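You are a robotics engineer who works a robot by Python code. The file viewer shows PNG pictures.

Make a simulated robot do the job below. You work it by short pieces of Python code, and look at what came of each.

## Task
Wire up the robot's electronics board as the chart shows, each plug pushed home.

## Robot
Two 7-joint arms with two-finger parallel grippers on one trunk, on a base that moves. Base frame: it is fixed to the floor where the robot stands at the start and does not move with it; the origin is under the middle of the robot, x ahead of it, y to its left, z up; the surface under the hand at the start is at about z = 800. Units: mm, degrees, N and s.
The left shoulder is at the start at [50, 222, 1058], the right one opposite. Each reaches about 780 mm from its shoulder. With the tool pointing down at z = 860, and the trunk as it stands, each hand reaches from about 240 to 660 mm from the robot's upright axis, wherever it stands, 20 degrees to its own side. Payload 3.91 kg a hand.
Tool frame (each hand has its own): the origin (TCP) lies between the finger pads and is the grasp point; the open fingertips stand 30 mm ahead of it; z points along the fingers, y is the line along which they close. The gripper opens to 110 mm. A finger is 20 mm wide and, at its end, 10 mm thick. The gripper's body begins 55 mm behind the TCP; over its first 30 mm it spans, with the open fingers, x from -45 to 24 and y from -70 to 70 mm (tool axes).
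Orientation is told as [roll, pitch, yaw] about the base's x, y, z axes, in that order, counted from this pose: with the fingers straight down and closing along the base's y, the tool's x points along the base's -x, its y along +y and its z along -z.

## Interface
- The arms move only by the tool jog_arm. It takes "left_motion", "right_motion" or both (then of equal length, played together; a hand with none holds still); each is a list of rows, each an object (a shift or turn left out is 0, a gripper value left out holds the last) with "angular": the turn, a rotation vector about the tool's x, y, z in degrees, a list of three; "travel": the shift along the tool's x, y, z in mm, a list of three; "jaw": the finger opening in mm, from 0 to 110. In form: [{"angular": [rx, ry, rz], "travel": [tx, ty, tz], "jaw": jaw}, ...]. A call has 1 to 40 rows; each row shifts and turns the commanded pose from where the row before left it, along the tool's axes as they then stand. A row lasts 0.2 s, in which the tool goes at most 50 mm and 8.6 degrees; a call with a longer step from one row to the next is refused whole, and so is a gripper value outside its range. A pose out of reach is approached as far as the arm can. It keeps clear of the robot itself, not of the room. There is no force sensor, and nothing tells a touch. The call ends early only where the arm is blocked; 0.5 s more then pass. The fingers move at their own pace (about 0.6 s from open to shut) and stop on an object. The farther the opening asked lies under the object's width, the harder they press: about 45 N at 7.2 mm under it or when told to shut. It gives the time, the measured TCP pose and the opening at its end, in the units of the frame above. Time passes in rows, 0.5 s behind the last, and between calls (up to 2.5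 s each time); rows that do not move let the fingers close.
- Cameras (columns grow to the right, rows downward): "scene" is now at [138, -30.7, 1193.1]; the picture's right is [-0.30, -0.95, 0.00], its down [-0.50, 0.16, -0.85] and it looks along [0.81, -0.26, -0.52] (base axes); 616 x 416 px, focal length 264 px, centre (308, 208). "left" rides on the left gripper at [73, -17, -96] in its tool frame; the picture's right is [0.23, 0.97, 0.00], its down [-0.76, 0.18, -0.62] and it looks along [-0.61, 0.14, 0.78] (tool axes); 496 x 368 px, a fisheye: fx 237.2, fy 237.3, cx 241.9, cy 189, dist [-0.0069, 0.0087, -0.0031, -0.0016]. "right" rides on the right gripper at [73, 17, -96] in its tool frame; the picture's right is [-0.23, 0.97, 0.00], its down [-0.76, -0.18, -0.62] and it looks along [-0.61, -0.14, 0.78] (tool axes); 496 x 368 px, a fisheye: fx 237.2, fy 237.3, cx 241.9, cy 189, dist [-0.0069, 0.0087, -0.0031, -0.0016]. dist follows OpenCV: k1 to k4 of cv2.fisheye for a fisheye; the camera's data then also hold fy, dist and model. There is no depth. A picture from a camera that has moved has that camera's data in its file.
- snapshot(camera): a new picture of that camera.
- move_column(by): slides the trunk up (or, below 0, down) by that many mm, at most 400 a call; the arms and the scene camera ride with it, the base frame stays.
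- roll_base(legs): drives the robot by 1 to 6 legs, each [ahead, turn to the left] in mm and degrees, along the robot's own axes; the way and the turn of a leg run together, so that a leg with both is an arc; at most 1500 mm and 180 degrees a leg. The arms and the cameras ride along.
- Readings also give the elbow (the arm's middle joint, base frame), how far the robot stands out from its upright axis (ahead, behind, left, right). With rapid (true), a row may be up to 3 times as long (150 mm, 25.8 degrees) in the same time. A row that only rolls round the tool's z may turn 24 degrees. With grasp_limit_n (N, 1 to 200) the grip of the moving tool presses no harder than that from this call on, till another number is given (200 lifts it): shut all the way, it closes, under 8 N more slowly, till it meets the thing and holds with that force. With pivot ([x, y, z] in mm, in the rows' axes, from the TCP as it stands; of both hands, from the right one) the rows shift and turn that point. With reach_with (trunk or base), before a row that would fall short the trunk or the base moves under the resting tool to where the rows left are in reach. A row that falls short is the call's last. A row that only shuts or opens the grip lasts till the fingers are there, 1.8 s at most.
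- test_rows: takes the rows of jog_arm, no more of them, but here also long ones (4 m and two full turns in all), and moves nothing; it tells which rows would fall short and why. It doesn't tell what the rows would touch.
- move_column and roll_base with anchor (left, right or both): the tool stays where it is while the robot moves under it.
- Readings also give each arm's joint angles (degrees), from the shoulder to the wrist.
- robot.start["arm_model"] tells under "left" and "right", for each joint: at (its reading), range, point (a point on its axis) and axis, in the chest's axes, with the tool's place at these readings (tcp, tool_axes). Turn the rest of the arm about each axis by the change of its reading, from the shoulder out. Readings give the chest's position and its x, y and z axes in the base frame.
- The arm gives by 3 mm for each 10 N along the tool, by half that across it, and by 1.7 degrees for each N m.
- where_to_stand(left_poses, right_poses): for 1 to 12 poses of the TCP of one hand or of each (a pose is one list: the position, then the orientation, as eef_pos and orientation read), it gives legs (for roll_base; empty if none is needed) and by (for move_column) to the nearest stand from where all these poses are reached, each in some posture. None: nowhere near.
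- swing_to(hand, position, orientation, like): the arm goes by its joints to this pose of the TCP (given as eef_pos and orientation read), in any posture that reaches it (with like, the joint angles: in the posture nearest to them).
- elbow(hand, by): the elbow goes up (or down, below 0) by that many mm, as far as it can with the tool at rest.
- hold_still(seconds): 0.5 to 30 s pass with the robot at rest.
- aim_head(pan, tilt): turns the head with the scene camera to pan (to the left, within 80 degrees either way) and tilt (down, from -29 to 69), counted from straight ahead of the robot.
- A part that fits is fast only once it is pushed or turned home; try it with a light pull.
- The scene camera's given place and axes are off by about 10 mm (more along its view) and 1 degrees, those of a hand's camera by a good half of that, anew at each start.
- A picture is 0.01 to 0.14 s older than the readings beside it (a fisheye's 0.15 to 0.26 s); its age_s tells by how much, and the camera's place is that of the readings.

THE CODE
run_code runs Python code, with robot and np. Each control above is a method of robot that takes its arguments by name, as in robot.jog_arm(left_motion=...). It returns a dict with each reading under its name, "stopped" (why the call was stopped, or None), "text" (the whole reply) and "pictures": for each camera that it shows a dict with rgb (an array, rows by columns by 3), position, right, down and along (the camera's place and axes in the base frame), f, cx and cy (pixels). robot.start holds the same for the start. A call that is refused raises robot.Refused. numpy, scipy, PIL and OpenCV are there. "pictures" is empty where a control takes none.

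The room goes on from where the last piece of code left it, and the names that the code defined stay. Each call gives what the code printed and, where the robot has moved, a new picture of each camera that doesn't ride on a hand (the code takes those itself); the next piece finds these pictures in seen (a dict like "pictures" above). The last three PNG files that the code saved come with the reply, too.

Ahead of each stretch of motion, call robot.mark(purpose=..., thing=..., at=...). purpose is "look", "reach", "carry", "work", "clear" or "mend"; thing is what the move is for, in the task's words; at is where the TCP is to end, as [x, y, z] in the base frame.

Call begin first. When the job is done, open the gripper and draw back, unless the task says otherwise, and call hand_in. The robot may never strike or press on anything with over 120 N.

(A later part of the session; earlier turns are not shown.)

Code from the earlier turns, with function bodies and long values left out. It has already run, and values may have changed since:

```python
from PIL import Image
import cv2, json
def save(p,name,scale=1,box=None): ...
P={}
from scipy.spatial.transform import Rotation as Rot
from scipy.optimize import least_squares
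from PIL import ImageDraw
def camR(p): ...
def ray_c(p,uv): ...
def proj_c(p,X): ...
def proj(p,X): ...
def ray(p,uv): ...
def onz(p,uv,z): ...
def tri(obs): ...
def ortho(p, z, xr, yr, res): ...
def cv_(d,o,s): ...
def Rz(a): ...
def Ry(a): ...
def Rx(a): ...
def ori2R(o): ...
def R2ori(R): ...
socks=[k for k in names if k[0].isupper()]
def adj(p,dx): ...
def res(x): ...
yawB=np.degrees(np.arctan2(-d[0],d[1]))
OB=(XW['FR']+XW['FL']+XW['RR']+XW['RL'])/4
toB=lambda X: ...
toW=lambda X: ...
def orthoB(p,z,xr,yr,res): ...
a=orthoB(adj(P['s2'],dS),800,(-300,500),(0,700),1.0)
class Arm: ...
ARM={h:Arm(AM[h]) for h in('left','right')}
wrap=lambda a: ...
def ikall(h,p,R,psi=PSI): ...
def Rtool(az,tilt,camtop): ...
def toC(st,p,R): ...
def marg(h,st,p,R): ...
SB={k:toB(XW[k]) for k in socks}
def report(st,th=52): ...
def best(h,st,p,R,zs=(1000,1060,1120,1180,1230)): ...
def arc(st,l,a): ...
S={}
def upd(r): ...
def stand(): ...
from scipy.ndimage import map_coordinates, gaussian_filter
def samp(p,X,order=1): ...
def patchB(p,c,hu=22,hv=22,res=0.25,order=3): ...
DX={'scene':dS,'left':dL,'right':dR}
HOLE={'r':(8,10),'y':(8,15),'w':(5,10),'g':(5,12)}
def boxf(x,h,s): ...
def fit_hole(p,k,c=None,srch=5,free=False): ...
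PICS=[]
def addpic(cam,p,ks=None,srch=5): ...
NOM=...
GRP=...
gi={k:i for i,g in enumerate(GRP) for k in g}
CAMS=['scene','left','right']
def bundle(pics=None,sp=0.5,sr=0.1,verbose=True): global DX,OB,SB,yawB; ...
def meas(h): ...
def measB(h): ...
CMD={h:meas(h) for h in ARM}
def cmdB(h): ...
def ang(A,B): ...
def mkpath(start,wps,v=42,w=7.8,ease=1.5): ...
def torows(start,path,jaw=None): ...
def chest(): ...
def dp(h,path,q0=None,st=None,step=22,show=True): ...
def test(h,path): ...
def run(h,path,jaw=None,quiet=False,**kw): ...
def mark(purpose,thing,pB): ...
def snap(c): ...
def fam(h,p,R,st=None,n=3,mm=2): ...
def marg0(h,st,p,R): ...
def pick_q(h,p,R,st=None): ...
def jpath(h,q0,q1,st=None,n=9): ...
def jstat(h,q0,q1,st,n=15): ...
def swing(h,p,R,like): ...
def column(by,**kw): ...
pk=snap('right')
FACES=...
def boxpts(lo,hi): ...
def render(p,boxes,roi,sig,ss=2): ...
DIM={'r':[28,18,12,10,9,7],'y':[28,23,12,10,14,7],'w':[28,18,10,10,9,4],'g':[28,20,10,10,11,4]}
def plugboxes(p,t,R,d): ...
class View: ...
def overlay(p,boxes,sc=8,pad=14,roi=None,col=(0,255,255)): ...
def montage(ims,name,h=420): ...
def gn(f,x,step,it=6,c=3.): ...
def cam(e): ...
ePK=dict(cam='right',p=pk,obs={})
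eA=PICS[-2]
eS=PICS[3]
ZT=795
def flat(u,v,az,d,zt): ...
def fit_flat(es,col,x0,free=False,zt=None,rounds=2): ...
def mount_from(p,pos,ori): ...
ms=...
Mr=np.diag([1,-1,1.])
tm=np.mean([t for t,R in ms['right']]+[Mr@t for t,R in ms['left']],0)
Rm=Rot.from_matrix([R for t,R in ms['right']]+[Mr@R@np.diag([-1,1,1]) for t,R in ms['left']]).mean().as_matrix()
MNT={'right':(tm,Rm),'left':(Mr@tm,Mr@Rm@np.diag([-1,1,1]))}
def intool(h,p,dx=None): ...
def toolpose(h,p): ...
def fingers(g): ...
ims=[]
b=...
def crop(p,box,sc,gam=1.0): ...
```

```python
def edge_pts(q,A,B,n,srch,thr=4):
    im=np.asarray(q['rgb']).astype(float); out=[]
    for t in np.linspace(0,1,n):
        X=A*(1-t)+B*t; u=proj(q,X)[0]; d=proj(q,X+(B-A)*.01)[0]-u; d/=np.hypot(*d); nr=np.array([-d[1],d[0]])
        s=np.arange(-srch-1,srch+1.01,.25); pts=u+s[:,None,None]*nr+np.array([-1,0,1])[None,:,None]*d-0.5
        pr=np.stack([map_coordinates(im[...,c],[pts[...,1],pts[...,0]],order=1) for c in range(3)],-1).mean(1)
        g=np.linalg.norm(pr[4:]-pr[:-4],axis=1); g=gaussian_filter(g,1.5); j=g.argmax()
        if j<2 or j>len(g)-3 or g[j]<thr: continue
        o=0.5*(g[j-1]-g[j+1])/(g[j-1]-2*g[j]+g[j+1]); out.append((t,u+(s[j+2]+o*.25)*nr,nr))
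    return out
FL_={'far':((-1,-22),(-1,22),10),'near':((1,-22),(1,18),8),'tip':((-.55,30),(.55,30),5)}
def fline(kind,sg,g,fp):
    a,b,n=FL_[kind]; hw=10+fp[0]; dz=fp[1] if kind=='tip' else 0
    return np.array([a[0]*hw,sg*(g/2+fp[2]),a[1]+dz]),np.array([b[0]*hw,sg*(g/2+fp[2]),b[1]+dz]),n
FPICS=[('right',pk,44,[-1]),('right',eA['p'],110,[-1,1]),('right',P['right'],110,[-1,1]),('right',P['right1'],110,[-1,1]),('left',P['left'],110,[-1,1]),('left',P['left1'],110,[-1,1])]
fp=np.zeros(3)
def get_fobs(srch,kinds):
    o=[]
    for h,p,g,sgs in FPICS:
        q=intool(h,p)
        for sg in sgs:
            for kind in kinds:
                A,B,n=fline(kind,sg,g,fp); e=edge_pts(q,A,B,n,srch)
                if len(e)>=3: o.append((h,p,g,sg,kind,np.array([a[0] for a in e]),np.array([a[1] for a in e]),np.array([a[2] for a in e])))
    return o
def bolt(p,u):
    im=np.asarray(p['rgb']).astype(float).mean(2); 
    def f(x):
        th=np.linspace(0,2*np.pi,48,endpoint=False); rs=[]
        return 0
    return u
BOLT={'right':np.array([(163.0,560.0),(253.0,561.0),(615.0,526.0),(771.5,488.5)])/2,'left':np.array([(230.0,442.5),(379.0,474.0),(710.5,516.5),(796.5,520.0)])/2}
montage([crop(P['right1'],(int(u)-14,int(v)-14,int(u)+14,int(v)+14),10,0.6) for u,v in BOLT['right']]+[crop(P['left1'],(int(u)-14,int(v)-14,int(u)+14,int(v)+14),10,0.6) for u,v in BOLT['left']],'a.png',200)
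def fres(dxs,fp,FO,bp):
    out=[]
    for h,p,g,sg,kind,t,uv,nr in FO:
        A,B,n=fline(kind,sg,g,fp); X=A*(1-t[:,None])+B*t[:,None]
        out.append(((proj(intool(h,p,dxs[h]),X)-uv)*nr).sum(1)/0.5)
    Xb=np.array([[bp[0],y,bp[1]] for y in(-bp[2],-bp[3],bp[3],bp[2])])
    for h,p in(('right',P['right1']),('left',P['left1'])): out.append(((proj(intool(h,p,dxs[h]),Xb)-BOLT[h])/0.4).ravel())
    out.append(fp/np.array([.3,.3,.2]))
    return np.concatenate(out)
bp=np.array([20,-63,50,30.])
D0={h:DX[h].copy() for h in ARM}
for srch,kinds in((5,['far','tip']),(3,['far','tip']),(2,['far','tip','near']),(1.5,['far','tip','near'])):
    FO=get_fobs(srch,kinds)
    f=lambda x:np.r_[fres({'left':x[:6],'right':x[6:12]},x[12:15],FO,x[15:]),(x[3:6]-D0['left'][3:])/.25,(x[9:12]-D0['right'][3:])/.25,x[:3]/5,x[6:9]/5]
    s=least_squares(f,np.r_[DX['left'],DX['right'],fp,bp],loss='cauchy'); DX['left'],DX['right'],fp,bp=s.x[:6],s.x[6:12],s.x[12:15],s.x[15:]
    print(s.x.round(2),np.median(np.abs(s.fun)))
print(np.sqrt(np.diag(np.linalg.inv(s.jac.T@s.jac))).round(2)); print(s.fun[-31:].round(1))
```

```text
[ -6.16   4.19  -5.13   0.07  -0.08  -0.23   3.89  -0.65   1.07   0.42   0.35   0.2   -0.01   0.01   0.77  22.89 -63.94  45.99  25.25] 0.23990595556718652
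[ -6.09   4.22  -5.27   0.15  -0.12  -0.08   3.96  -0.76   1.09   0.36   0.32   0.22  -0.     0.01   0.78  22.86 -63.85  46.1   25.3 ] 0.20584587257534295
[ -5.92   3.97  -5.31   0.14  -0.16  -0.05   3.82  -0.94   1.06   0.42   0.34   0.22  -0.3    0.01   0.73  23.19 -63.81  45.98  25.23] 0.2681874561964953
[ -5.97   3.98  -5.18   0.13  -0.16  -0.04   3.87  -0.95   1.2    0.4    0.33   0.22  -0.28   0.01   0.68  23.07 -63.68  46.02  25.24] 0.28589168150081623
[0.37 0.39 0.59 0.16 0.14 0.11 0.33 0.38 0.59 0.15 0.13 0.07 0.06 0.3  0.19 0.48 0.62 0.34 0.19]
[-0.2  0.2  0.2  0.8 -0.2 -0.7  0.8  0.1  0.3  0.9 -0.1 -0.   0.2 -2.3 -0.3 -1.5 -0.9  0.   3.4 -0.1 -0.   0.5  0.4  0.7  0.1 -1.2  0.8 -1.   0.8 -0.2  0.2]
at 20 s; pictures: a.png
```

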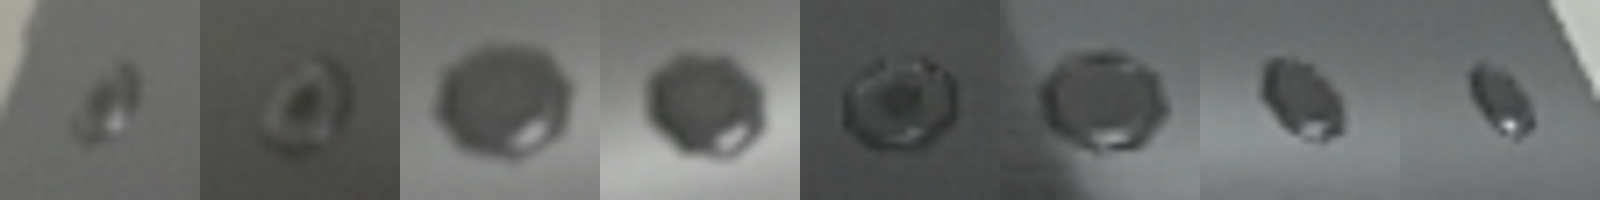

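```python
FPRIOR=np.r_[DX['left'],DX['right']].copy()
C_=np.linalg.inv(s.jac.T@s.jac)[:12,:12]+np.diag(([.35**2]*3+[.08**2]*3)*2); FW=np.linalg.cholesky(np.linalg.inv(C_)).T
import inspect
def bundle(pics=None,sp=0.5,sr=0.1,verbose=True):
    global OB,yawB,SB,DX
    from scipy.sparse import lil_matrix
    from scipy.optimize._numdiff import approx_derivative, group_columns
    pics=[e for e in(pics or PICS) if len(e['obs'])>=2]
    n=len(pics); nom=np.array([NOM[k] for k in socks],float); g=np.array([gi[k] for k in socks])
    x0=np.r_[np.concatenate([DX[c] for c in CAMS]),OB[:2],yawB,[SB[G[0]][2] for G in GRP],(np.array([SB[k][:2] for k in socks])-nom).ravel(),np.zeros(6*n)]
    N0=67
    idx=[[socks.index(k) for k in e['obs']] for e in pics]; uvs=[np.array(list(e['obs'].values())) for e in pics]
    sgp=np.where(np.isin(socks,['FR','FL','RR','RL']),0.1,0.5)[:,None]
    def pts(x): 
        B=np.c_[nom+x[27:67].reshape(-1,2),x[21:27][g]]; return B,B@Rz(x[20]).T+[x[18],x[19],0]
    def f(x):
        B,W=pts(x); out=[]
        for i,e in enumerate(pics):
            c=CAMS.index(e['cam']); q=adj(e['p'],x[6*c:6*c+6]+x[N0+6*i:N0+6*i+6])
            out.append(((proj(q,W[idx[i]])-uvs[i])/0.2).ravel()); out.append(x[N0+6*i:N0+6*i+6]/np.array([sp]*3+[sr]*3)/(2 if c==0 else 1))
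        out+=[x[0:3]/6,x[3:6]/0.6,FW@(x[6:18]-FPRIOR),(x[27:67].reshape(-1,2)/sgp).ravel()]
        return np.concatenate(out)
    m=len(f(x0)); Sp=lil_matrix((m,len(x0))); Sp[:,:N0]=1; a=0
    for i in range(n): b=a+2*len(idx[i])+6; Sp[a:b,N0+6*i:N0+6*i+6]=1; a=b
    grp=group_columns(Sp); x=x0.copy()
    for it in range(6):
        r=f(x); J=approx_derivative(f,x,method='2-point',abs_step=1e-4,sparsity=(Sp,grp)).toarray(); w=1/(1+(r/2.5)**2)
        Hh=J.T@(J*w[:,None]); x=x-np.linalg.solve(Hh,J.T@(w*r))
    r=f(x); sd=np.sqrt(np.diag(np.linalg.inv(Hh)))
    OB=np.array([x[18],x[19],0]); yawB=x[20]; B,_=pts(x); SB=dict(zip(socks,B)); DX={c:x[6*i:6*i+6] for i,c in enumerate(CAMS)}
    for i,e in enumerate(pics): e['dx']=x[N0+6*i:N0+6*i+6]
    if verbose:
        print('rms',np.sqrt(np.mean(r**2)).round(2),'OB',OB.round(1),round(yawB,2),'z',x[21:27].round(1),'sd z',sd[21].round(2))
        for i,c in enumerate(CAMS): print(c,DX[c].round(2),sd[6*i:6*i+6].round(2))
    return x
NOM.update(CLAW=(0,-192.6),ARM=(0,192.6),OUT=(-130,-106),IN=(-130,-45),BAT=(-130,20.5),PWR=(-27.5,-81),D2=(-27.5,-40.5),D1=(-27.5,0),S2=(-27.5,40.5),S1=(-27.5,81),M4=(27.5,-72.7),M3=(27.5,-24.2),M2=(27.5,24.2),M1=(27.5,72.7),RANGE=(135,-46.6),COL=(135,75.2))
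x=bundle()
for e in PICS: print(e['cam'],e['dx'].round(2))
ims=[]
DIM['r']=[24,17,13,9,9,7]; DIM['y']=[24,19,14,9,14,7]
for col,x0 in(('r',(-154,-426.5,180)),('y',(-184,-360,183))):
    x,sd,rms,im=fit_flat([ePK,eA,eS,PICS[-1]],col,x0,free=True,rounds=3); print(col,x.round(1),rms); ims+=im[:3]
montage(ims,'a.png',330)
```

```text
rms 0.49 OB [650.8 -58.5   0. ] -15.16 z [839.1 831.1 831.2 830.8 828.9 831. ] sd z 0.7
scene [-2.1   1.06 -7.76  0.27  0.37  0.5 ] [0.86 0.85 0.85 0.1  0.11 0.11]
left [-5.93  3.98 -4.77  0.07 -0.07 -0.08] [0.41 0.46 0.61 0.1  0.09 0.08]
right [ 3.96 -1.01  1.6   0.32  0.18  0.24] [0.38 0.44 0.6  0.08 0.07 0.07]
scene [ 0.55  0.22 -1.78 -0.1   0.05 -0.  ]
scene [-1.3   0.17 -0.13 -0.05 -0.01  0.01]
scene [ 0.92  0.81  0.6  -0.06  0.04  0.04]
scene [-0.17 -0.67  0.82  0.1  -0.03  0.  ]
left [ 0.2  -0.18  0.09  0.09 -0.   -0.05]
left [ 0.24  0.48  0.05 -0.15  0.04  0.04]
right [-0.26 -0.25 -0.2   0.1  -0.   -0.06]
right [-0.43  0.21 -0.32 -0.05 -0.15 -0.02]
right [ 0.4   0.2   0.92 -0.08  0.04  0.07]
scene [-0.2  -0.48 -0.17  0.16 -0.01  0.  ]
r [-153.5 -426.   180.3  798.7   23.3   16.7   13.4    8.9    9.9] 1.3503233561842565
y [-182.9 -358.1  185.   798.    23.2   16.1   13.6    8.6   13.7] 2.2500737416706835
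at 20 s; pictures: a.png
```

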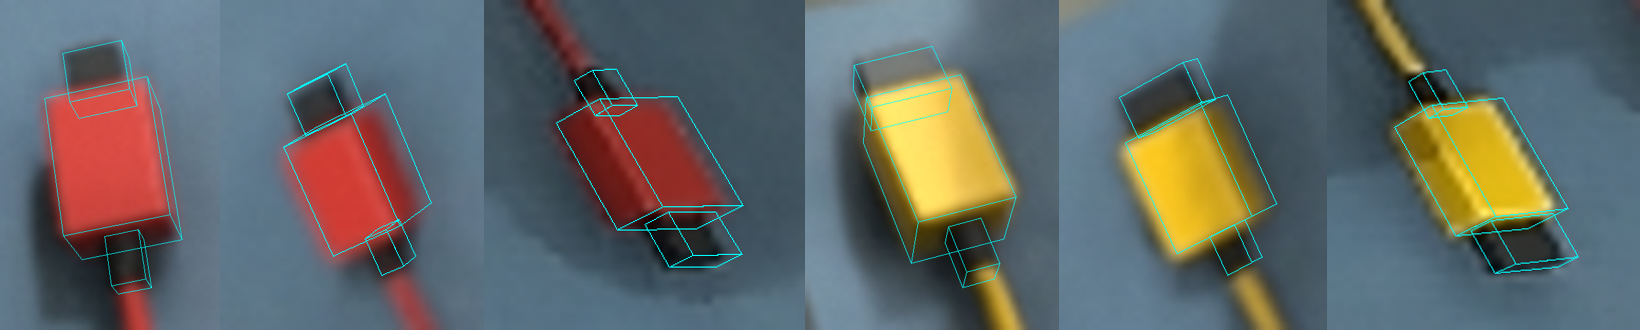

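```python
r=robot.snapshot(camera='right'); pk2=r['pictures']['right']; print(pk2['position'],pk['position'],pk2['along'],pk['along'],r['right_eef_pos'],S['right_eef_pos'],pk['age_s'])
a=np.asarray(pk['rgb']).astype(np.float32).mean(2)[120:200,200:260]; b=np.asarray(pk2['rgb']).astype(np.float32).mean(2)[120:200,200:260]
print('shift',cv2.phaseCorrelate(a,b))
pics=[e for e in PICS]; n=len(pics)
SW=np.array([SB[k] for k in socks])
def intr(q,a):
    q=dict(q); q['f']=q['f']*(1+a[0]); q['cx']+=a[1]; q['cy']+=a[2]
    if 'fy' in q: q['fy']*=1+a[0]
    return q
def f(x):
    B=SW.copy(); B[:,:2]*=1+x[22]; B[:,2]+=x[21]; W=B@Rz(yawB+x[20]).T+OB+[x[18],x[19],0]; out=[]
    for i,e in enumerate(pics):
        c=CAMS.index(e['cam']); q=intr(adj(e['p'],x[6*c:6*c+6]+x[32+6*i:38+6*i]),x[23+3*c:26+3*c])
        out.append(((proj(q,W[[socks.index(k) for k in e['obs']]])-np.array(list(e['obs'].values())))/0.15).ravel()); out.append(x[32+6*i:38+6*i]/np.array([.7]*3+[.15]*3))
    out+=[x[0:3]/6,x[3:6]/0.6,FW@(x[6:18]-FPRIOR),x[23:32]/np.array([.01,1,1]*3)]
    return np.concatenate(out)
s2=least_squares(f,np.r_[np.concatenate([DX[c] for c in CAMS]),np.zeros(14+6*n)],loss='cauchy',f_scale=2)
sd=np.sqrt(np.diag(np.linalg.inv(s2.jac.T@s2.jac)))
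print(s2.cost,len(s2.fun)); print(s2.x[:18].round(2)); print(s2.x[18:32].round(4)); print(sd[18:32].round(4)); print(s2.x[32:].reshape(-1,6).round(2))
```

```text
Traceback (most recent call last):
  File "code27", line 2, in <module>
    r=robot.snapshot(camera='right'); pk2=r['pictures']['right']; print(pk2['position'],pk['position'],pk2['along'],pk['along'],r['right_eef_pos'],S['right_eef_pos'],pk['age_s'])
                                                                                                                                ~^^^^^^^^^^^^^^^^^
KeyError: 'right_eef_pos'
at 20 s; pictures: none, as the robot has not moved
```

```python
print(r['text'],pk2['position'],pk['position'],pk2['along'],pk['along'],pk['age_s'])
a=np.asarray(pk['rgb']).astype(np.float32).mean(2)[120:200,200:260]; b=np.asarray(pk2['rgb']).astype(np.float32).mean(2)[120:200,200:260]
print('shift',cv2.phaseCorrelate(a,b))
pics=[e for e in PICS]; n=len(pics)
SW=np.array([SB[k] for k in socks])
def intr(q,a):
    q=dict(q); q['f']=q['f']*(1+a[0]); q['cx']+=a[1]; q['cy']+=a[2]
    if 'fy' in q: q['fy']*=1+a[0]
    return q
def f(x):
    B=SW.copy(); B[:,:2]*=1+x[22]; B[:,2]+=x[21]; W=B@Rz(yawB+x[20]).T+OB+[x[18],x[19],0]; out=[]
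    for i,e in enumerate(pics):
        c=CAMS.index(e['cam']); q=intr(adj(e['p'],x[6*c:6*c+6]+x[32+6*i:38+6*i]),x[23+3*c:26+3*c])
        out.append(((proj(q,W[[socks.index(k) for k in e['obs']]])-np.array(list(e['obs'].values())))/0.15).ravel()); out.append(x[32+6*i:38+6*i]/np.array([.7]*3+[.15]*3))
    out+=[x[0:3]/6,x[3:6]/0.6,FW@(x[6:18]-FPRIOR),x[23:32]/np.array([.01,1,1]*3)]
    return np.concatenate(out)
s2=least_squares(f,np.r_[np.concatenate([DX[c] for c in CAMS]),np.zeros(14+6*n)],loss='cauchy',f_scale=2,x_scale='jac')
sd=np.sqrt(np.diag(np.linalg.inv(s2.jac.T@s2.jac)))
print(s2.cost,len(s2.fun)); print(s2.x[:18].round(2)); print(s2.x[18:32].round(4)); print(sd[18:32].round(4)); print(s2.x[32:].reshape(-1,6).round(2))
```

```text
taken [ 475.4 -431.1  982.5] [ 475.4 -431.1  982.5] [-0.322  -0.0586 -0.945 ] [-0.322  -0.0586 -0.945 ] 0.214
shift ((-0.02317537285090765, -0.014478773363421737), 0.9964212167263031)
48.331252472096445 433
[-0.93 -0.18 -5.57  0.13  0.41  0.53 -6.04  3.99 -5.24  0.13 -0.17 -0.09  3.98 -0.85  1.07  0.39  0.36  0.25]
[-2.7545 -1.3028 -0.039   3.5614 -0.0099 -0.0014 -0.006   0.6481  0.0016  0.1875  0.3685  0.0016  0.8485  0.0407]
[0.8757 0.7363 0.0917 1.1176 0.002  0.0026 0.2957 0.596  0.0021 0.5951 0.585  0.0019 0.576  0.5506]
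[[ 0.07  0.08 -0.74 -0.1   0.02 -0.  ]
 [-0.23  0.15 -0.23 -0.05  0.02  0.01]
 [ 0.05 -0.18  0.11  0.02 -0.02  0.03]
 [ 0.09 -0.14  0.47  0.05 -0.01 -0.  ]
 [-0.19 -0.07  0.05  0.04 -0.06 -0.07]
 [-0.08  0.01  0.   -0.03  0.03  0.01]
 [ 0.17  0.08  0.01  0.06  0.08 -0.03]
 [ 0.01  0.01 -0.42  0.01 -0.13 -0.02]
 [ 0.31  0.17  0.23 -0.09  0.15  0.13]
 [ 0.    0.08  0.21  0.08  0.01 -0.01]]
at 20 s; pictures: none, as the robot has not moved
```

```python
SCL=0.99
def bundle(pics=None,sp=0.4,sr=0.1,verbose=True):
    global OB,yawB,SB,DX,SCL
    from scipy.sparse import lil_matrix
    from scipy.optimize._numdiff import approx_derivative, group_columns
    pics=[e for e in(pics or PICS) if len(e['obs'])>=2]
    n=len(pics); nom=np.array([NOM[k] for k in socks],float); g=np.array([gi[k] for k in socks])
    x0=np.r_[np.concatenate([DX[c] for c in CAMS]),OB[:2],yawB,[SB[G[0]][2] for G in GRP],np.zeros(40),100*SCL,np.zeros(6*n)]
    N0=68
    idx=[[socks.index(k) for k in e['obs']] for e in pics]; uvs=[np.array(list(e['obs'].values())) for e in pics]
    sgp=np.where(np.isin(socks,['FR','FL','RR','RL']),0.1,0.5)[:,None]
    def pts(x): 
        B=np.c_[nom*x[67]/100+x[27:67].reshape(-1,2),x[21:27][g]]; return B,B@Rz(x[20]).T+[x[18],x[19],0]
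    def f(x):
        B,W=pts(x); out=[]
        for i,e in enumerate(pics):
            c=CAMS.index(e['cam']); q=adj(e['p'],x[6*c:6*c+6]+x[N0+6*i:N0+6*i+6])
            out.append(((proj(q,W[idx[i]])-uvs[i])/0.17).ravel()); out.append(x[N0+6*i:N0+6*i+6]/np.array([sp]*3+[sr]*3))
        out+=[x[0:3]/6,x[3:6]/0.6,FW@(x[6:18]-FPRIOR),(x[27:67].reshape(-1,2)/sgp).ravel()]
        return np.concatenate(out)
    m=len(f(x0)); Sp=lil_matrix((m,len(x0))); Sp[:,:N0]=1; a=0
    for i in range(n): b=a+2*len(idx[i])+6; Sp[a:b,N0+6*i:N0+6*i+6]=1; a=b
    grp=group_columns(Sp); x=x0.copy()
    for it in range(8):
        r=f(x); J=approx_derivative(f,x,method='2-point',abs_step=1e-4,sparsity=(Sp,grp)).toarray(); w=1/(1+(r/2.5)**2) if it else np.ones(len(r))
        Hh=J.T@(J*w[:,None]); x=x-np.linalg.solve(Hh,J.T@(w*r))
    r=f(x); sd=np.sqrt(np.diag(np.linalg.inv(Hh)))
    OB=np.array([x[18],x[19],0]); yawB=x[20]; SCL=x[67]/100; B,_=pts(x); SB=dict(zip(socks,B)); DX={c:x[6*i:6*i+6] for i,c in enumerate(CAMS)}
    for i,e in enumerate(pics): e['dx']=x[N0+6*i:N0+6*i+6]
    if verbose:
        print('rms',np.sqrt(np.mean(r**2)).round(2),'OB',OB.round(1),round(yawB,2),'z',x[21:27].round(1),'sd z',sd[21].round(2),'scale',round(SCL,4))
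        for i,c in enumerate(CAMS): print(c,DX[c].round(2),sd[6*i:6*i+6].round(2))
    return x
x=bundle(); ims=[]; ZT=800
for col,x0 in(('r',(-152,-423,180)),('y',(-182,-356,183))):
    x,sd,rms,im=fit_flat([ePK,eA,eS,PICS[-1]],col,x0,free=True,rounds=4); print(col,x.round(1),rms); ims+=im[:3]
montage(ims,'a.png',330)
```

```text
rms 0.51 OB [647.5 -59.6   0. ] -15.16 z [843.9 835.7 835.8 835.7 833.9 835.8] sd z 0.86 scale 0.9889
scene [-1.09 -0.99 -7.21  0.23  0.41  0.5 ] [0.58 0.66 0.65 0.06 0.07 0.07]
left [-6.18  4.12 -5.27  0.19 -0.16 -0.12] [0.39 0.44 0.59 0.09 0.09 0.08]
right [ 4.24 -0.74  1.04  0.38  0.23  0.24] [0.37 0.43 0.58 0.08 0.07 0.07]
r [-150.6 -424.   180.7  800.9   23.5   16.7   11.5    8.6    9. ] 1.012622302879371
y [-180.1 -356.1  185.7  800.4   23.4   16.1   11.8    8.8   12.5] 1.794806270931725
at 20 s; pictures: a.png
```

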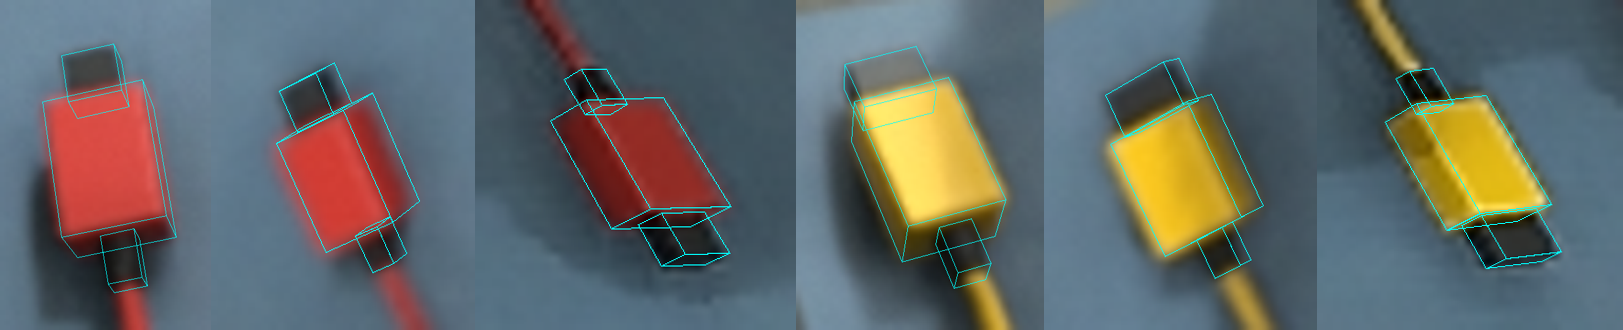

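```python
ZT=800.3; DIM['r']=[24,17,12,9,9,7]; DIM['y']=[24,17,12,9,13,7]; DIM['w']=[24,17,12,9,9,4]; DIM['g']=[24,17,12,9,11,4]
def toolB(h,p):
    t,R=toolpose(h,p); return toB(t),Rz(-yawB)@R
def offs(h,p):
    t,R=toolB(h,p); pc,Rc=cmdB(h); return t-pc,R@Rc.T
def grasp_pose(x,th=55,s=15.5,hA=1.2):
    a=np.array([np.cos(np.radians(x[2])),np.sin(np.radians(x[2])),0]); c,sn=np.cos(np.radians(th)),np.sin(np.radians(th))
    return np.array([x[0],x[1],ZT+hA+30*c+10*sn])-(s+30*sn-10*c)*a,Rtool(x[2],th,True)
def corrected(h,p,pose,rot=True):
    dp_,dR=offs(h,p); return pose[0]-dp_,(dR.T@pose[1] if rot else pose[1])
h='right'
x,sd,rms,im=fit_flat([ePK],'r',(-151,-424,180)); print(x,offs(h,pk)[0])
G=grasp_pose(x); Gc=corrected(h,pk,G)
mark('reach','red cable plug for FRONT RIGHT motor',G[0])
run(h,mkpath(cmdB(h),[(Gc[0]+[0,0,15],Gc[1]),Gc],v=22),jaw=36)
pg=snap(h); print(toolB(h,pg)[0]-G[0],ang(toolB(h,pg)[1],G[1]))
x2,sd,rms,im=fit_flat([dict(cam=h,p=pg)],'r',x); print(x2)
montage([crop(pg,(170,100,320,250),5),im[0]],'a.png',600)
```

```text
[-150.8676378  -423.94753126  181.06640042] [ 0.70082805 -0.4028951  -0.14815692]
right at [-117.4 -423.4  826.4] err [-0.2 -0.5 -0.6] [ 0.2  0.1 -0.3] gap 35.7 q [68, 41, -124, 47, 114, -100, 0] zc 1232.4
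[-1.4135545  -1.03906053 -0.21447443] 0.13282528564121657
[-150.932629   -423.13213353  181.55771056]
at 21 s; pictures: scene, a.png
```

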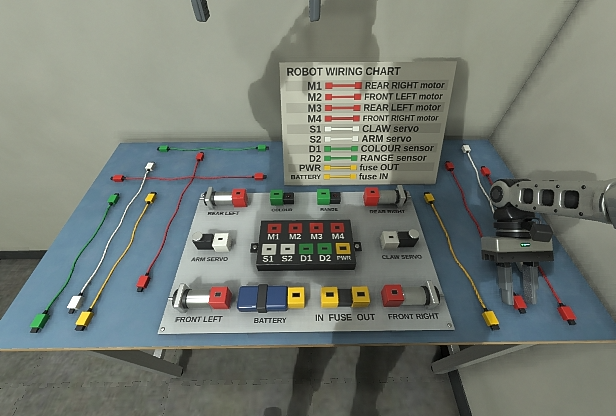

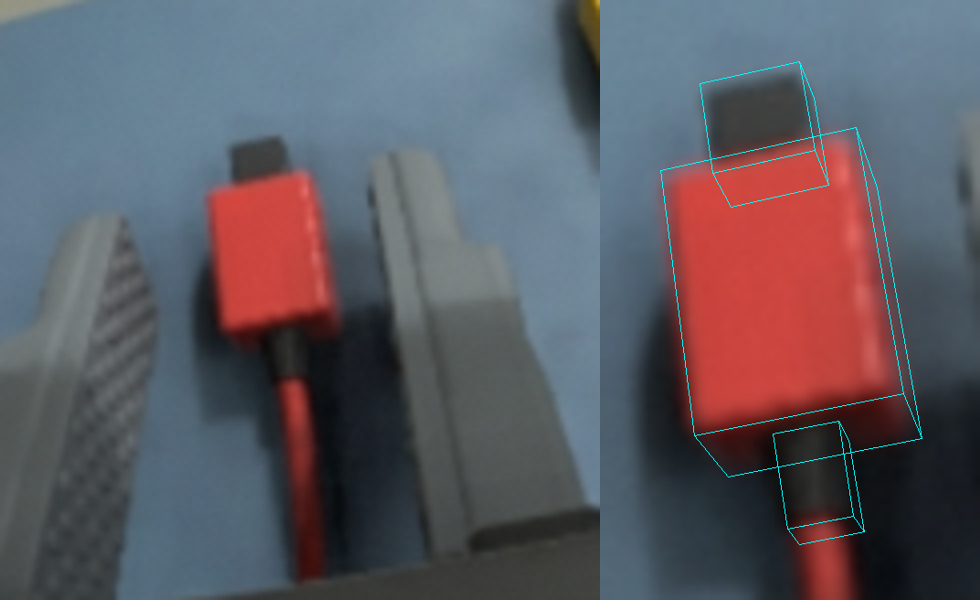

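```python
ePG=dict(cam=h,p=pg)
x,sd,rms,im=fit_flat([ePG,eS,PICS[-1]],'r',x2,free=True,rounds=3); print(x.round(2),rms)
x_,sd,rms,im2=fit_flat([ePG,ePK,eA],'r',x2,free=True,rounds=3); print(x_.round(2),rms)
def grip(h,jaw,**kw):
    r=upd(robot.jog_arm(**{h+'_motion':[{'jaw':float(jaw)}]},**kw)); print('gap',S[h+'_finger_gap'],r['stopped']); return r
grip(h,0)
pc=snap(h); print(toolB(h,pc)[0]-G[0])
montage([crop(pc,(170,100,320,250),5),im[0],im2[0]],'a.png',600)
```

```text
[-150.24 -423.22  180.97  800.7    22.72   16.05   12.      8.64    8.66] 0.9862654196412328
[-149.4  -423.18  180.95  802.51   22.58   15.85   11.97    8.53    8.63] 1.1015235438901796
gap 15.5 None
[-1.30223025 -0.83600097 -0.4333448 ]
at 22 s; pictures: scene, a.png
```

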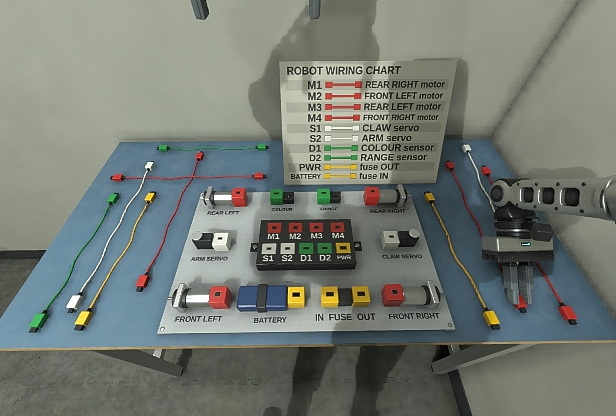

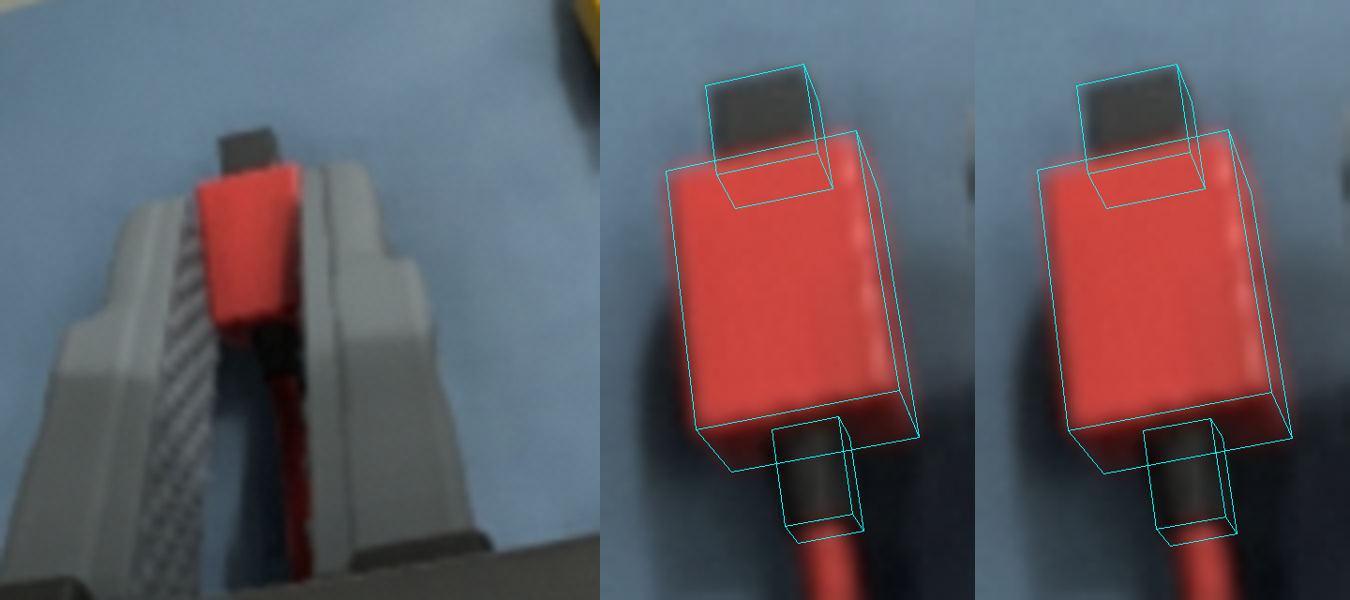

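```python
DIM['r']=[22.5,16,12,8.6,8.7,7]; DIM['y']=[22.5,16,12,8.6,13,7]; DIM['w']=[22.5,16,12,8.6,9,4]; DIM['g']=[22.5,16,12,8.6,11,4]
def gr_pose(g):
    "g=(along, y, across, pitch): plug frame in the tool frame; along/across in axes of the nominal pitch g[4]"
    def ax(th):
        c,s_=np.cos(np.radians(th)),np.sin(np.radians(th)); return np.array([[c,0,s_],[0,-1,0],[s_,0,-c]]).T
    A=ax(g[4]); return A[:,0]*g[0]+np.array([0,g[1],0])+A[:,2]*g[2],ax(g[3])
def gr_from_flat(h,p,x,col):
    t,R=toolB(h,p); a=np.array([np.cos(np.radians(x[2])),np.sin(np.radians(x[2])),0]); o=np.array([x[0],x[1],ZT+DIM[col][2]/2])
    at=R.T@a; th=np.degrees(np.arctan2(at[2],at[0])); ot=R.T@(o-t); A=gr_pose([0,0,0,th,th])[1]
    return np.array([ot@A[:,0],0,ot@A[:,2],th,th])
def fit_held(h,p,col,g0,gap,sg=(3,1,0.5,1.0),tipmask=False):
    q=intool(h,p); g=np.array(g0,float); sgn=1 if h=='right' else -1
    B=lambda g:plugboxes(q,*gr_pose(g),DIM[col])
    for k in range(2):
        v=View(h,q,B(g))
        lo,hi=sorted([sgn*(gap/2+0.2),sgn*(gap/2+12)])
        fm=render(q,[(boxpts((-10,lo,-30),(10,hi,30)),np.eye(3))],v.roi,0.5).sum(0)>0.1
        v.m&=~fm
        f=lambda y:np.r_[v.res(B(np.r_[y,g0[4]]))*0.25,(y-g0[:4])/np.array(sg)]
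        y,sd,rms=gn(f,g[:4],[.15,.15,.15,.4],c=1.0); g=np.r_[y,g0[4]]
    return g,sd,overlay(q,B(g),pad=8)
xf,_,_,_=fit_flat([ePG],'r',x2); g0=gr_from_flat(h,pg,xf,'r'); print(g0, 'y before', (toolB(h,pg)[1].T@(np.r_[xf[:2],806]-toolB(h,pg)[0]))[1])
g,sd,im=fit_held(h,pc,'r',g0,15.5); print(g.round(2),sd.round(2))
g_,sd,im2=fit_held(h,pc,'r',g0,15.5,sg=(30,10,5,10)); print(g_.round(2),sd.round(2))
montage([im,im2],'a.png',500)
RP=np.array([[0,0,-1],[0,-1,0],[-1,0,0]],float).T
def tool_for(g,t,R=RP):
    tg,Rg=gr_pose(g); Rt=R@Rg.T; return np.array(t,float)-Rt@tg,Rt
def hover(g,k,hgt,col): return tool_for(g,SB[k]+[0,0,hgt+DIM[col][3]])
Hv=hover(g,'FR',10,'r'); print(Hv[0])
p0,Rr=cmdB(h)
path=mkpath(cmdB(h),[(p0+[3,0,35],Rr),(np.array([-115,-370,910.]),Rtool(180,25,True)),(np.array([-130,-260,912.]),Rtool(0,15,False)),(Hv[0]+[0,-15,8],Hv[1]),Hv],v=35)
m,qs=dp(h,path); print(len(path),m); print(test(h,path))
```

```text
[ 32.35069141   0.         -20.38740718  54.94102069  54.94102069] y before 1.632175687031209
[ 32.71   0.59 -17.54  55.17  54.94] [0.34 0.15 0.58 0.53]
[ 32.21   0.76 -16.72  55.84  54.94] [0.37 0.16 0.62 0.62]
[-145.91419502 -168.70641727  895.23049172]
15 -0.6211784711097152
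right hand would fall short: row 13 (row 13: joint 4 at its end (1 is at the shoulder); short by 7.0 mm and 2.0 degrees; another posture of the arm reaches the last pose; with reach_with the robot looks for a place from which the rows are in reach)
at 22 s; pictures: scene, a.png
```

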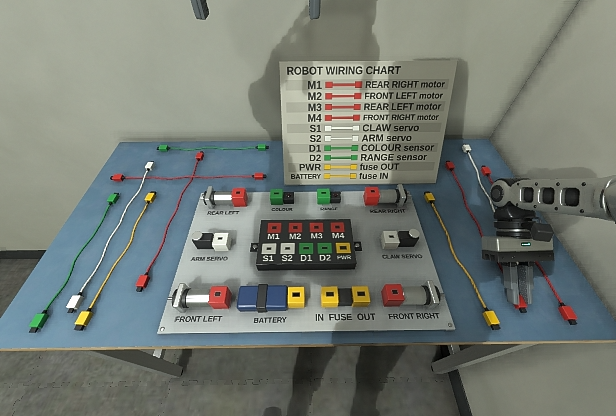

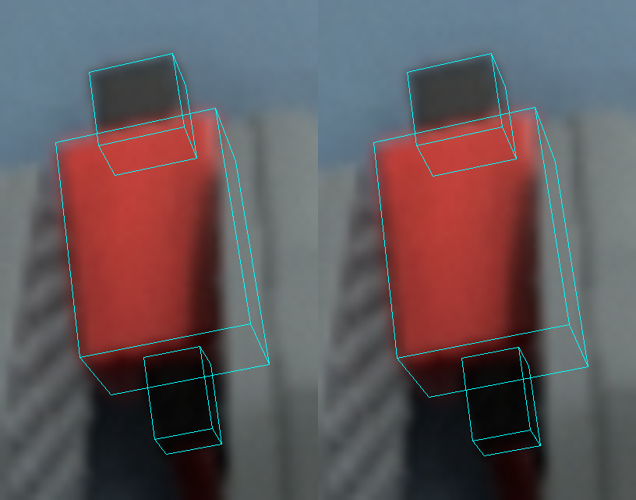

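```python
def roll(legs,**kw):
    r=upd(robot.roll_base(legs=[[float(a),float(b)] for a,b in legs],**kw))
    for h_ in ARM:
        if kw.get('anchor') not in(h_,'both'): CMD[h_]=meas(h_)
    print('roll',r['stopped'],np.round(chest(),1)); return r
g,sd,im=fit_held(h,pc,'r',g0,15.5,sg=(3,1,0.1,0.3)); print(g.round(2))
Hv=hover(g,'FR',9,'r')
mark('carry','red cable plug to FRONT RIGHT motor',Hv[0])
run(h,mkpath(cmdB(h),[(p0+[8,8,55],Rtool(180,48,True))],v=30))
roll([(-45,0)])
path=mkpath(cmdB(h),[(np.array([-135,-350,912.]),Rtool(180,18,True)),(np.array([-138,-260,912.]),Rtool(0,15,False)),(Hv[0]+[0,-15,8],Hv[1]),Hv],v=35)
m,qs=dp(h,path); print(len(path),m); t=test(h,path); print(t)
if t.startswith('every'):
    run(h,path); ph=snap(h); save(ph,'a.png',3)
```

```text
[ 34.38   0.04 -20.33  53.24  54.94]
right at [-109.  -414.9  881.7] err [ 0.3 -0.  -0.3] [-0.2  0.2 -0. ] gap 15.5 q [82, 51, -126, 67, 113, -97, 10] zc 1229.1
roll None [-480.9   -0.8   -0.3 1230.5]
13 5.775200266598858
every row is in reach
right at [-152.1 -168.   895.6] err [-2.2  0.2  0.4] [ 0.1 -0.1 -0.3] gap 15.5 q [73, 48, -122, 137, 10, -81, 110] zc 1228.7
at 27 s; pictures: scene, a.png
```

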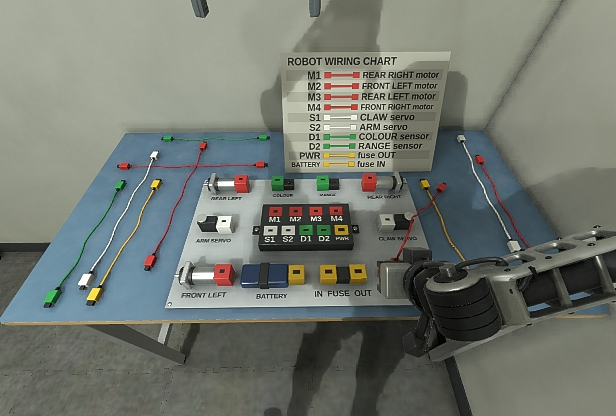

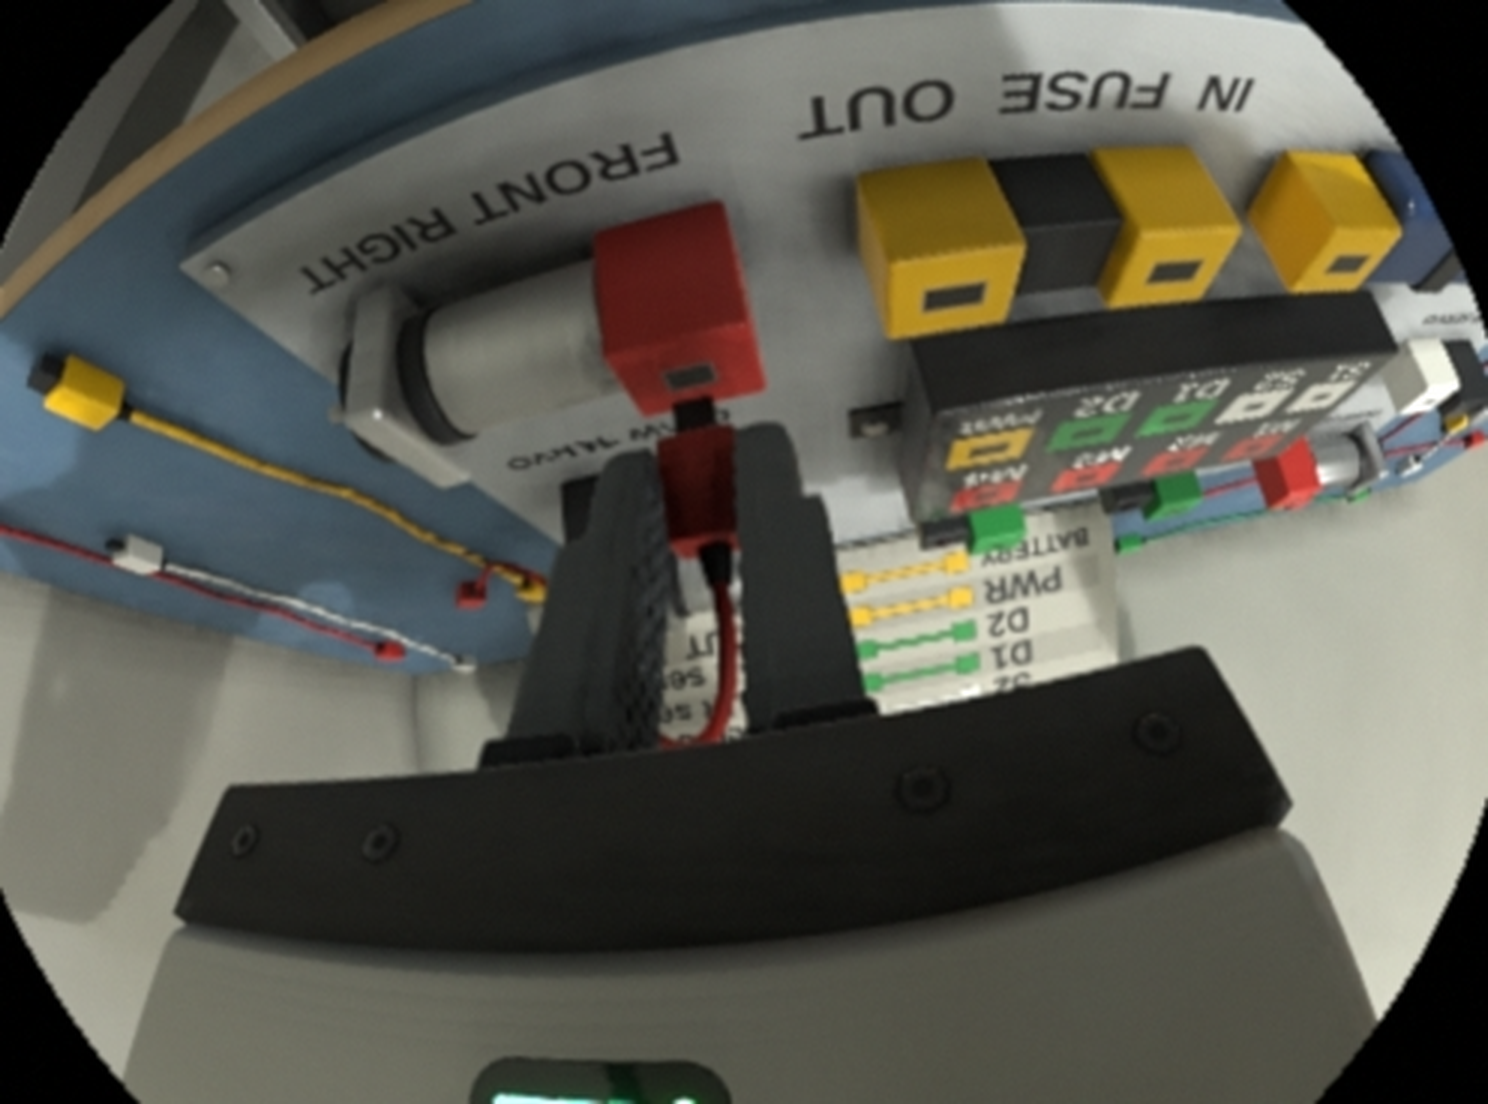

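```python
e=addpic(h,ph); print(list(e['obs'])); eH=e
addpic('scene',seen['scene'])
x=bundle(); print(eH['dx'].round(2))
q=cam(eH)
for k in e['obs']: 
    f=fit_hole(q,k,free=True); print(k,f['x'].round(2) if f else None,(proj(q,toW(SB[k]))[0]-e['obs'][k]).round(2))
xf,_,_,_=fit_flat([ePG],'r',x2); g0=gr_from_flat(h,pg,xf,'r'); print(g0)
g1,sd,im=fit_held(h,ph,'r',g0,15.5,sg=(3,1,0.1,0.3)); print(g1.round(2))
g_,sd,im2=fit_held(h,ph,'r',g0,15.5,sg=(30,10,5,10)); print(g_.round(2),sd.round(2))
montage([crop(ph,(200,105,270,200),8,0.7),im,im2],'a.png',600)
```

```text
['FR', 'OUT', 'IN', 'BAT', 'PWR']
rms 0.55 OB [646.3 -59.8   0. ] -15.17 z [845.  837.1 837.  836.9 835.1 837. ] sd z 0.68 scale 0.9869
scene [-0.85 -1.25 -7.59  0.22  0.43  0.5 ] [0.55 0.59 0.62 0.06 0.07 0.06]
left [-6.13  4.1  -5.66  0.24 -0.19 -0.12] [0.38 0.43 0.54 0.09 0.08 0.07]
right [ 4.17 -1.08  0.82  0.38  0.29  0.22] [0.36 0.41 0.51 0.07 0.07 0.06]
[ 0.14 -1.3   0.61  0.01  0.06 -0.09]
FR None [0.35 0.02]
OUT [0.17 0.21 1.15 0.69 4.08 7.3 ] [-0.27 -0.09]
IN [0.01 0.07 1.24 0.96 4.18 7.27] [-0.07  0.  ]
BAT [0.05 0.02 1.33 1.46 4.24 7.27] [ 0.01 -0.03]
PWR [-0.23 -0.12  2.86  1.01  3.72  7.6 ] [0.07 0.08]
[ 32.75248753   0.         -20.38754787  54.94109803  54.94109803]
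[ 32.58   0.57 -17.27  54.43  54.94]
[ 32.61   0.56 -17.26  53.95  54.94] [0.23 0.11 0.45 0.54]
at 27 s; pictures: a.png
```

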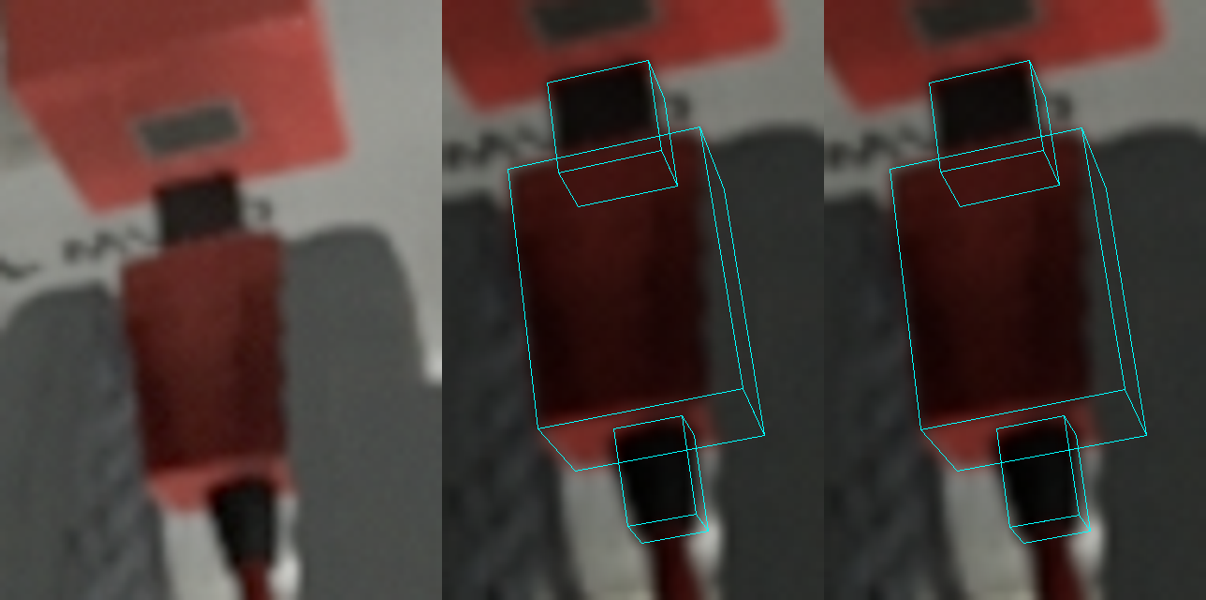

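```python
ims=[]
for p_,gap in((pg,35.7),(pg,18.5),(pc,15.5),(ph,15.5)):
    gi0=g0.copy(); gi0[1]=1.6 if p_ is pg else 0.5
    g_,sd,im2=fit_held(h,p_,'r',gi0,gap,sg=(30,10,10,10)); print(gap,g_.round(2),sd.round(2)); ims.append(im2)
# direct profile along the plug's long axis and across it
def prof(p,A,B,n=120):
    q=intool(h,p); X=np.linspace(A,B,n); return samp(q,X,3)
t,R=gr_pose(g0)
import matplotlib
```

```text
35.7 [ 32.86   1.67 -20.34  54.25  54.94] [0.22 0.09 0.39 0.44]
18.5 [ 32.87   1.66 -20.32  54.04  54.94] [0.29 0.12 0.49 0.53]
15.5 [ 32.86   0.77 -17.09  55.34  54.94] [0.37 0.16 0.63 0.63]
15.5 [ 32.94   0.44 -17.82  53.64  54.94] [0.22 0.11 0.44 0.54]
Traceback (most recent call last):
  File "code35", line 10, in <module>
    import matplotlib
ModuleNotFoundError: No module named 'matplotlib'
at 27 s; pictures: none, as the robot has not moved
```

```python
def locate(h,p,k=None,ks=None,sp=0.7,sr=0.1,keep=True):
    e=addpic(h,p,ks,srch=4)
    if not keep: PICS.pop()
    ks_=list(e['obs']); dx=np.zeros(6)
    if ks_:
        W=toW(np.array([SB[j] for j in ks_])); uv=np.array(list(e['obs'].values())); wt=np.array([0.12 if j==k else 0.2 for j in ks_])[:,None]
        s=least_squares(lambda d:np.r_[((proj(adj(p,DX[h]+d),W)-uv)/wt).ravel(),d/np.array([sp]*3+[sr]*3)],dx,loss='soft_l1',f_scale=2); dx=s.x
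    e['dx']=dx; q=cam(e); m=intool(h,p)
    R=camR(q)@camR(m).T; t=q['position']-R@m['position']
    return e,toB(t),Rz(-yawB)@R
def tipinfo(g,t,R,k,col):
    tg,Rg=gr_pose(g); Rp_=R@Rg; tip=t+R@tg+Rp_[:,0]*DIM[col][3]
    return tip-SB[k],np.degrees(Rot.from_matrix(Rp_@RP.T).as_rotvec())
def servo(h,g,k,col,hgt,t,R,off=(0,0)):
    td,Rd=tool_for(g,SB[k]+[off[0],off[1],hgt+DIM[col][3]]); pc_,Rc=cmdB(h)
    return pc_+td-t,Rd@R.T@Rc
def showtip(h,e,g,k,col,sc=7):
    q=intool(h,e['p']); uv=proj(q,gr_pose(g)[0])[0].astype(int); roi=(uv[0]-40,uv[1]-40,uv[0]+40,uv[1]+45)
    a=crop(e['p'],roi,sc,0.7); b=a.copy(); d=ImageDraw.Draw(b); hu,hv=np.array(HOLE[col])/2
    pts=(proj(cam(e),toW(SB[k]+np.array([[hu,hv,0],[hu,-hv,0],[-hu,-hv,0],[-hu,hv,0],[hu,hv,0]])))-roi[:2])*sc; d.line([tuple(x) for x in pts],fill=(255,255,0))
    for C,R in plugboxes(q,*gr_pose(g),DIM[col]):
        qq=(proj(q,C)-roi[:2])*sc
        for ix,nm in FACES:
            if (R@nm)@(q['position']-C[list(ix)].mean(0))>0: d.line([tuple(qq[i]) for i in ix+ix[:1]],fill=(0,255,255))
    return [a,b]
g=np.array([32.9,0.5,-17.6,54.3,g0[4]])
e,t,R=locate(h,ph,'FR',keep=False); print(e['dx'].round(2),tipinfo(g,t,R,'FR','r'))
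run(h,mkpath(cmdB(h),[servo(h,g,'FR','r',2.0,t,R)],v=12))
p2=snap(h); e,t,R=locate(h,p2,'FR'); print(list(e['obs']),e['dx'].round(2),tipinfo(g,t,R,'FR','r'))
print(fit_held(h,p2,'r',g,15.5,sg=(30,10,10,10))[0].round(2))
montage(showtip(h,e,g,'FR','r'),'a.png',595)
```

```text
[ 0.05 -1.33  0.41 -0.03  0.02 -0.06] (array([-2.72365714,  1.16670524,  9.69747427]), array([-0.01985086, -1.16540384, -0.29123066]))
right at [-144.8 -169.3  888.5] err [ 0.4 -0.3  0.6] [-0.  -0.1 -0. ] gap 15.5 q [73, 48, -123, 136, 11, -78, 109] zc 1228.7
['OUT', 'IN', 'BAT', 'PWR', 'D2', 'D1', 'S2', 'S1'] [-0.41  0.73 -1.62 -0.09  0.1   0.11] (array([-0.25916727, -1.39017775,  3.14518641]), array([ 0.04458312, -0.19087524,  0.30170075]))
[ 32.75   0.43 -17.78  54.34  54.94]
at 28 s; pictures: scene, a.png
```

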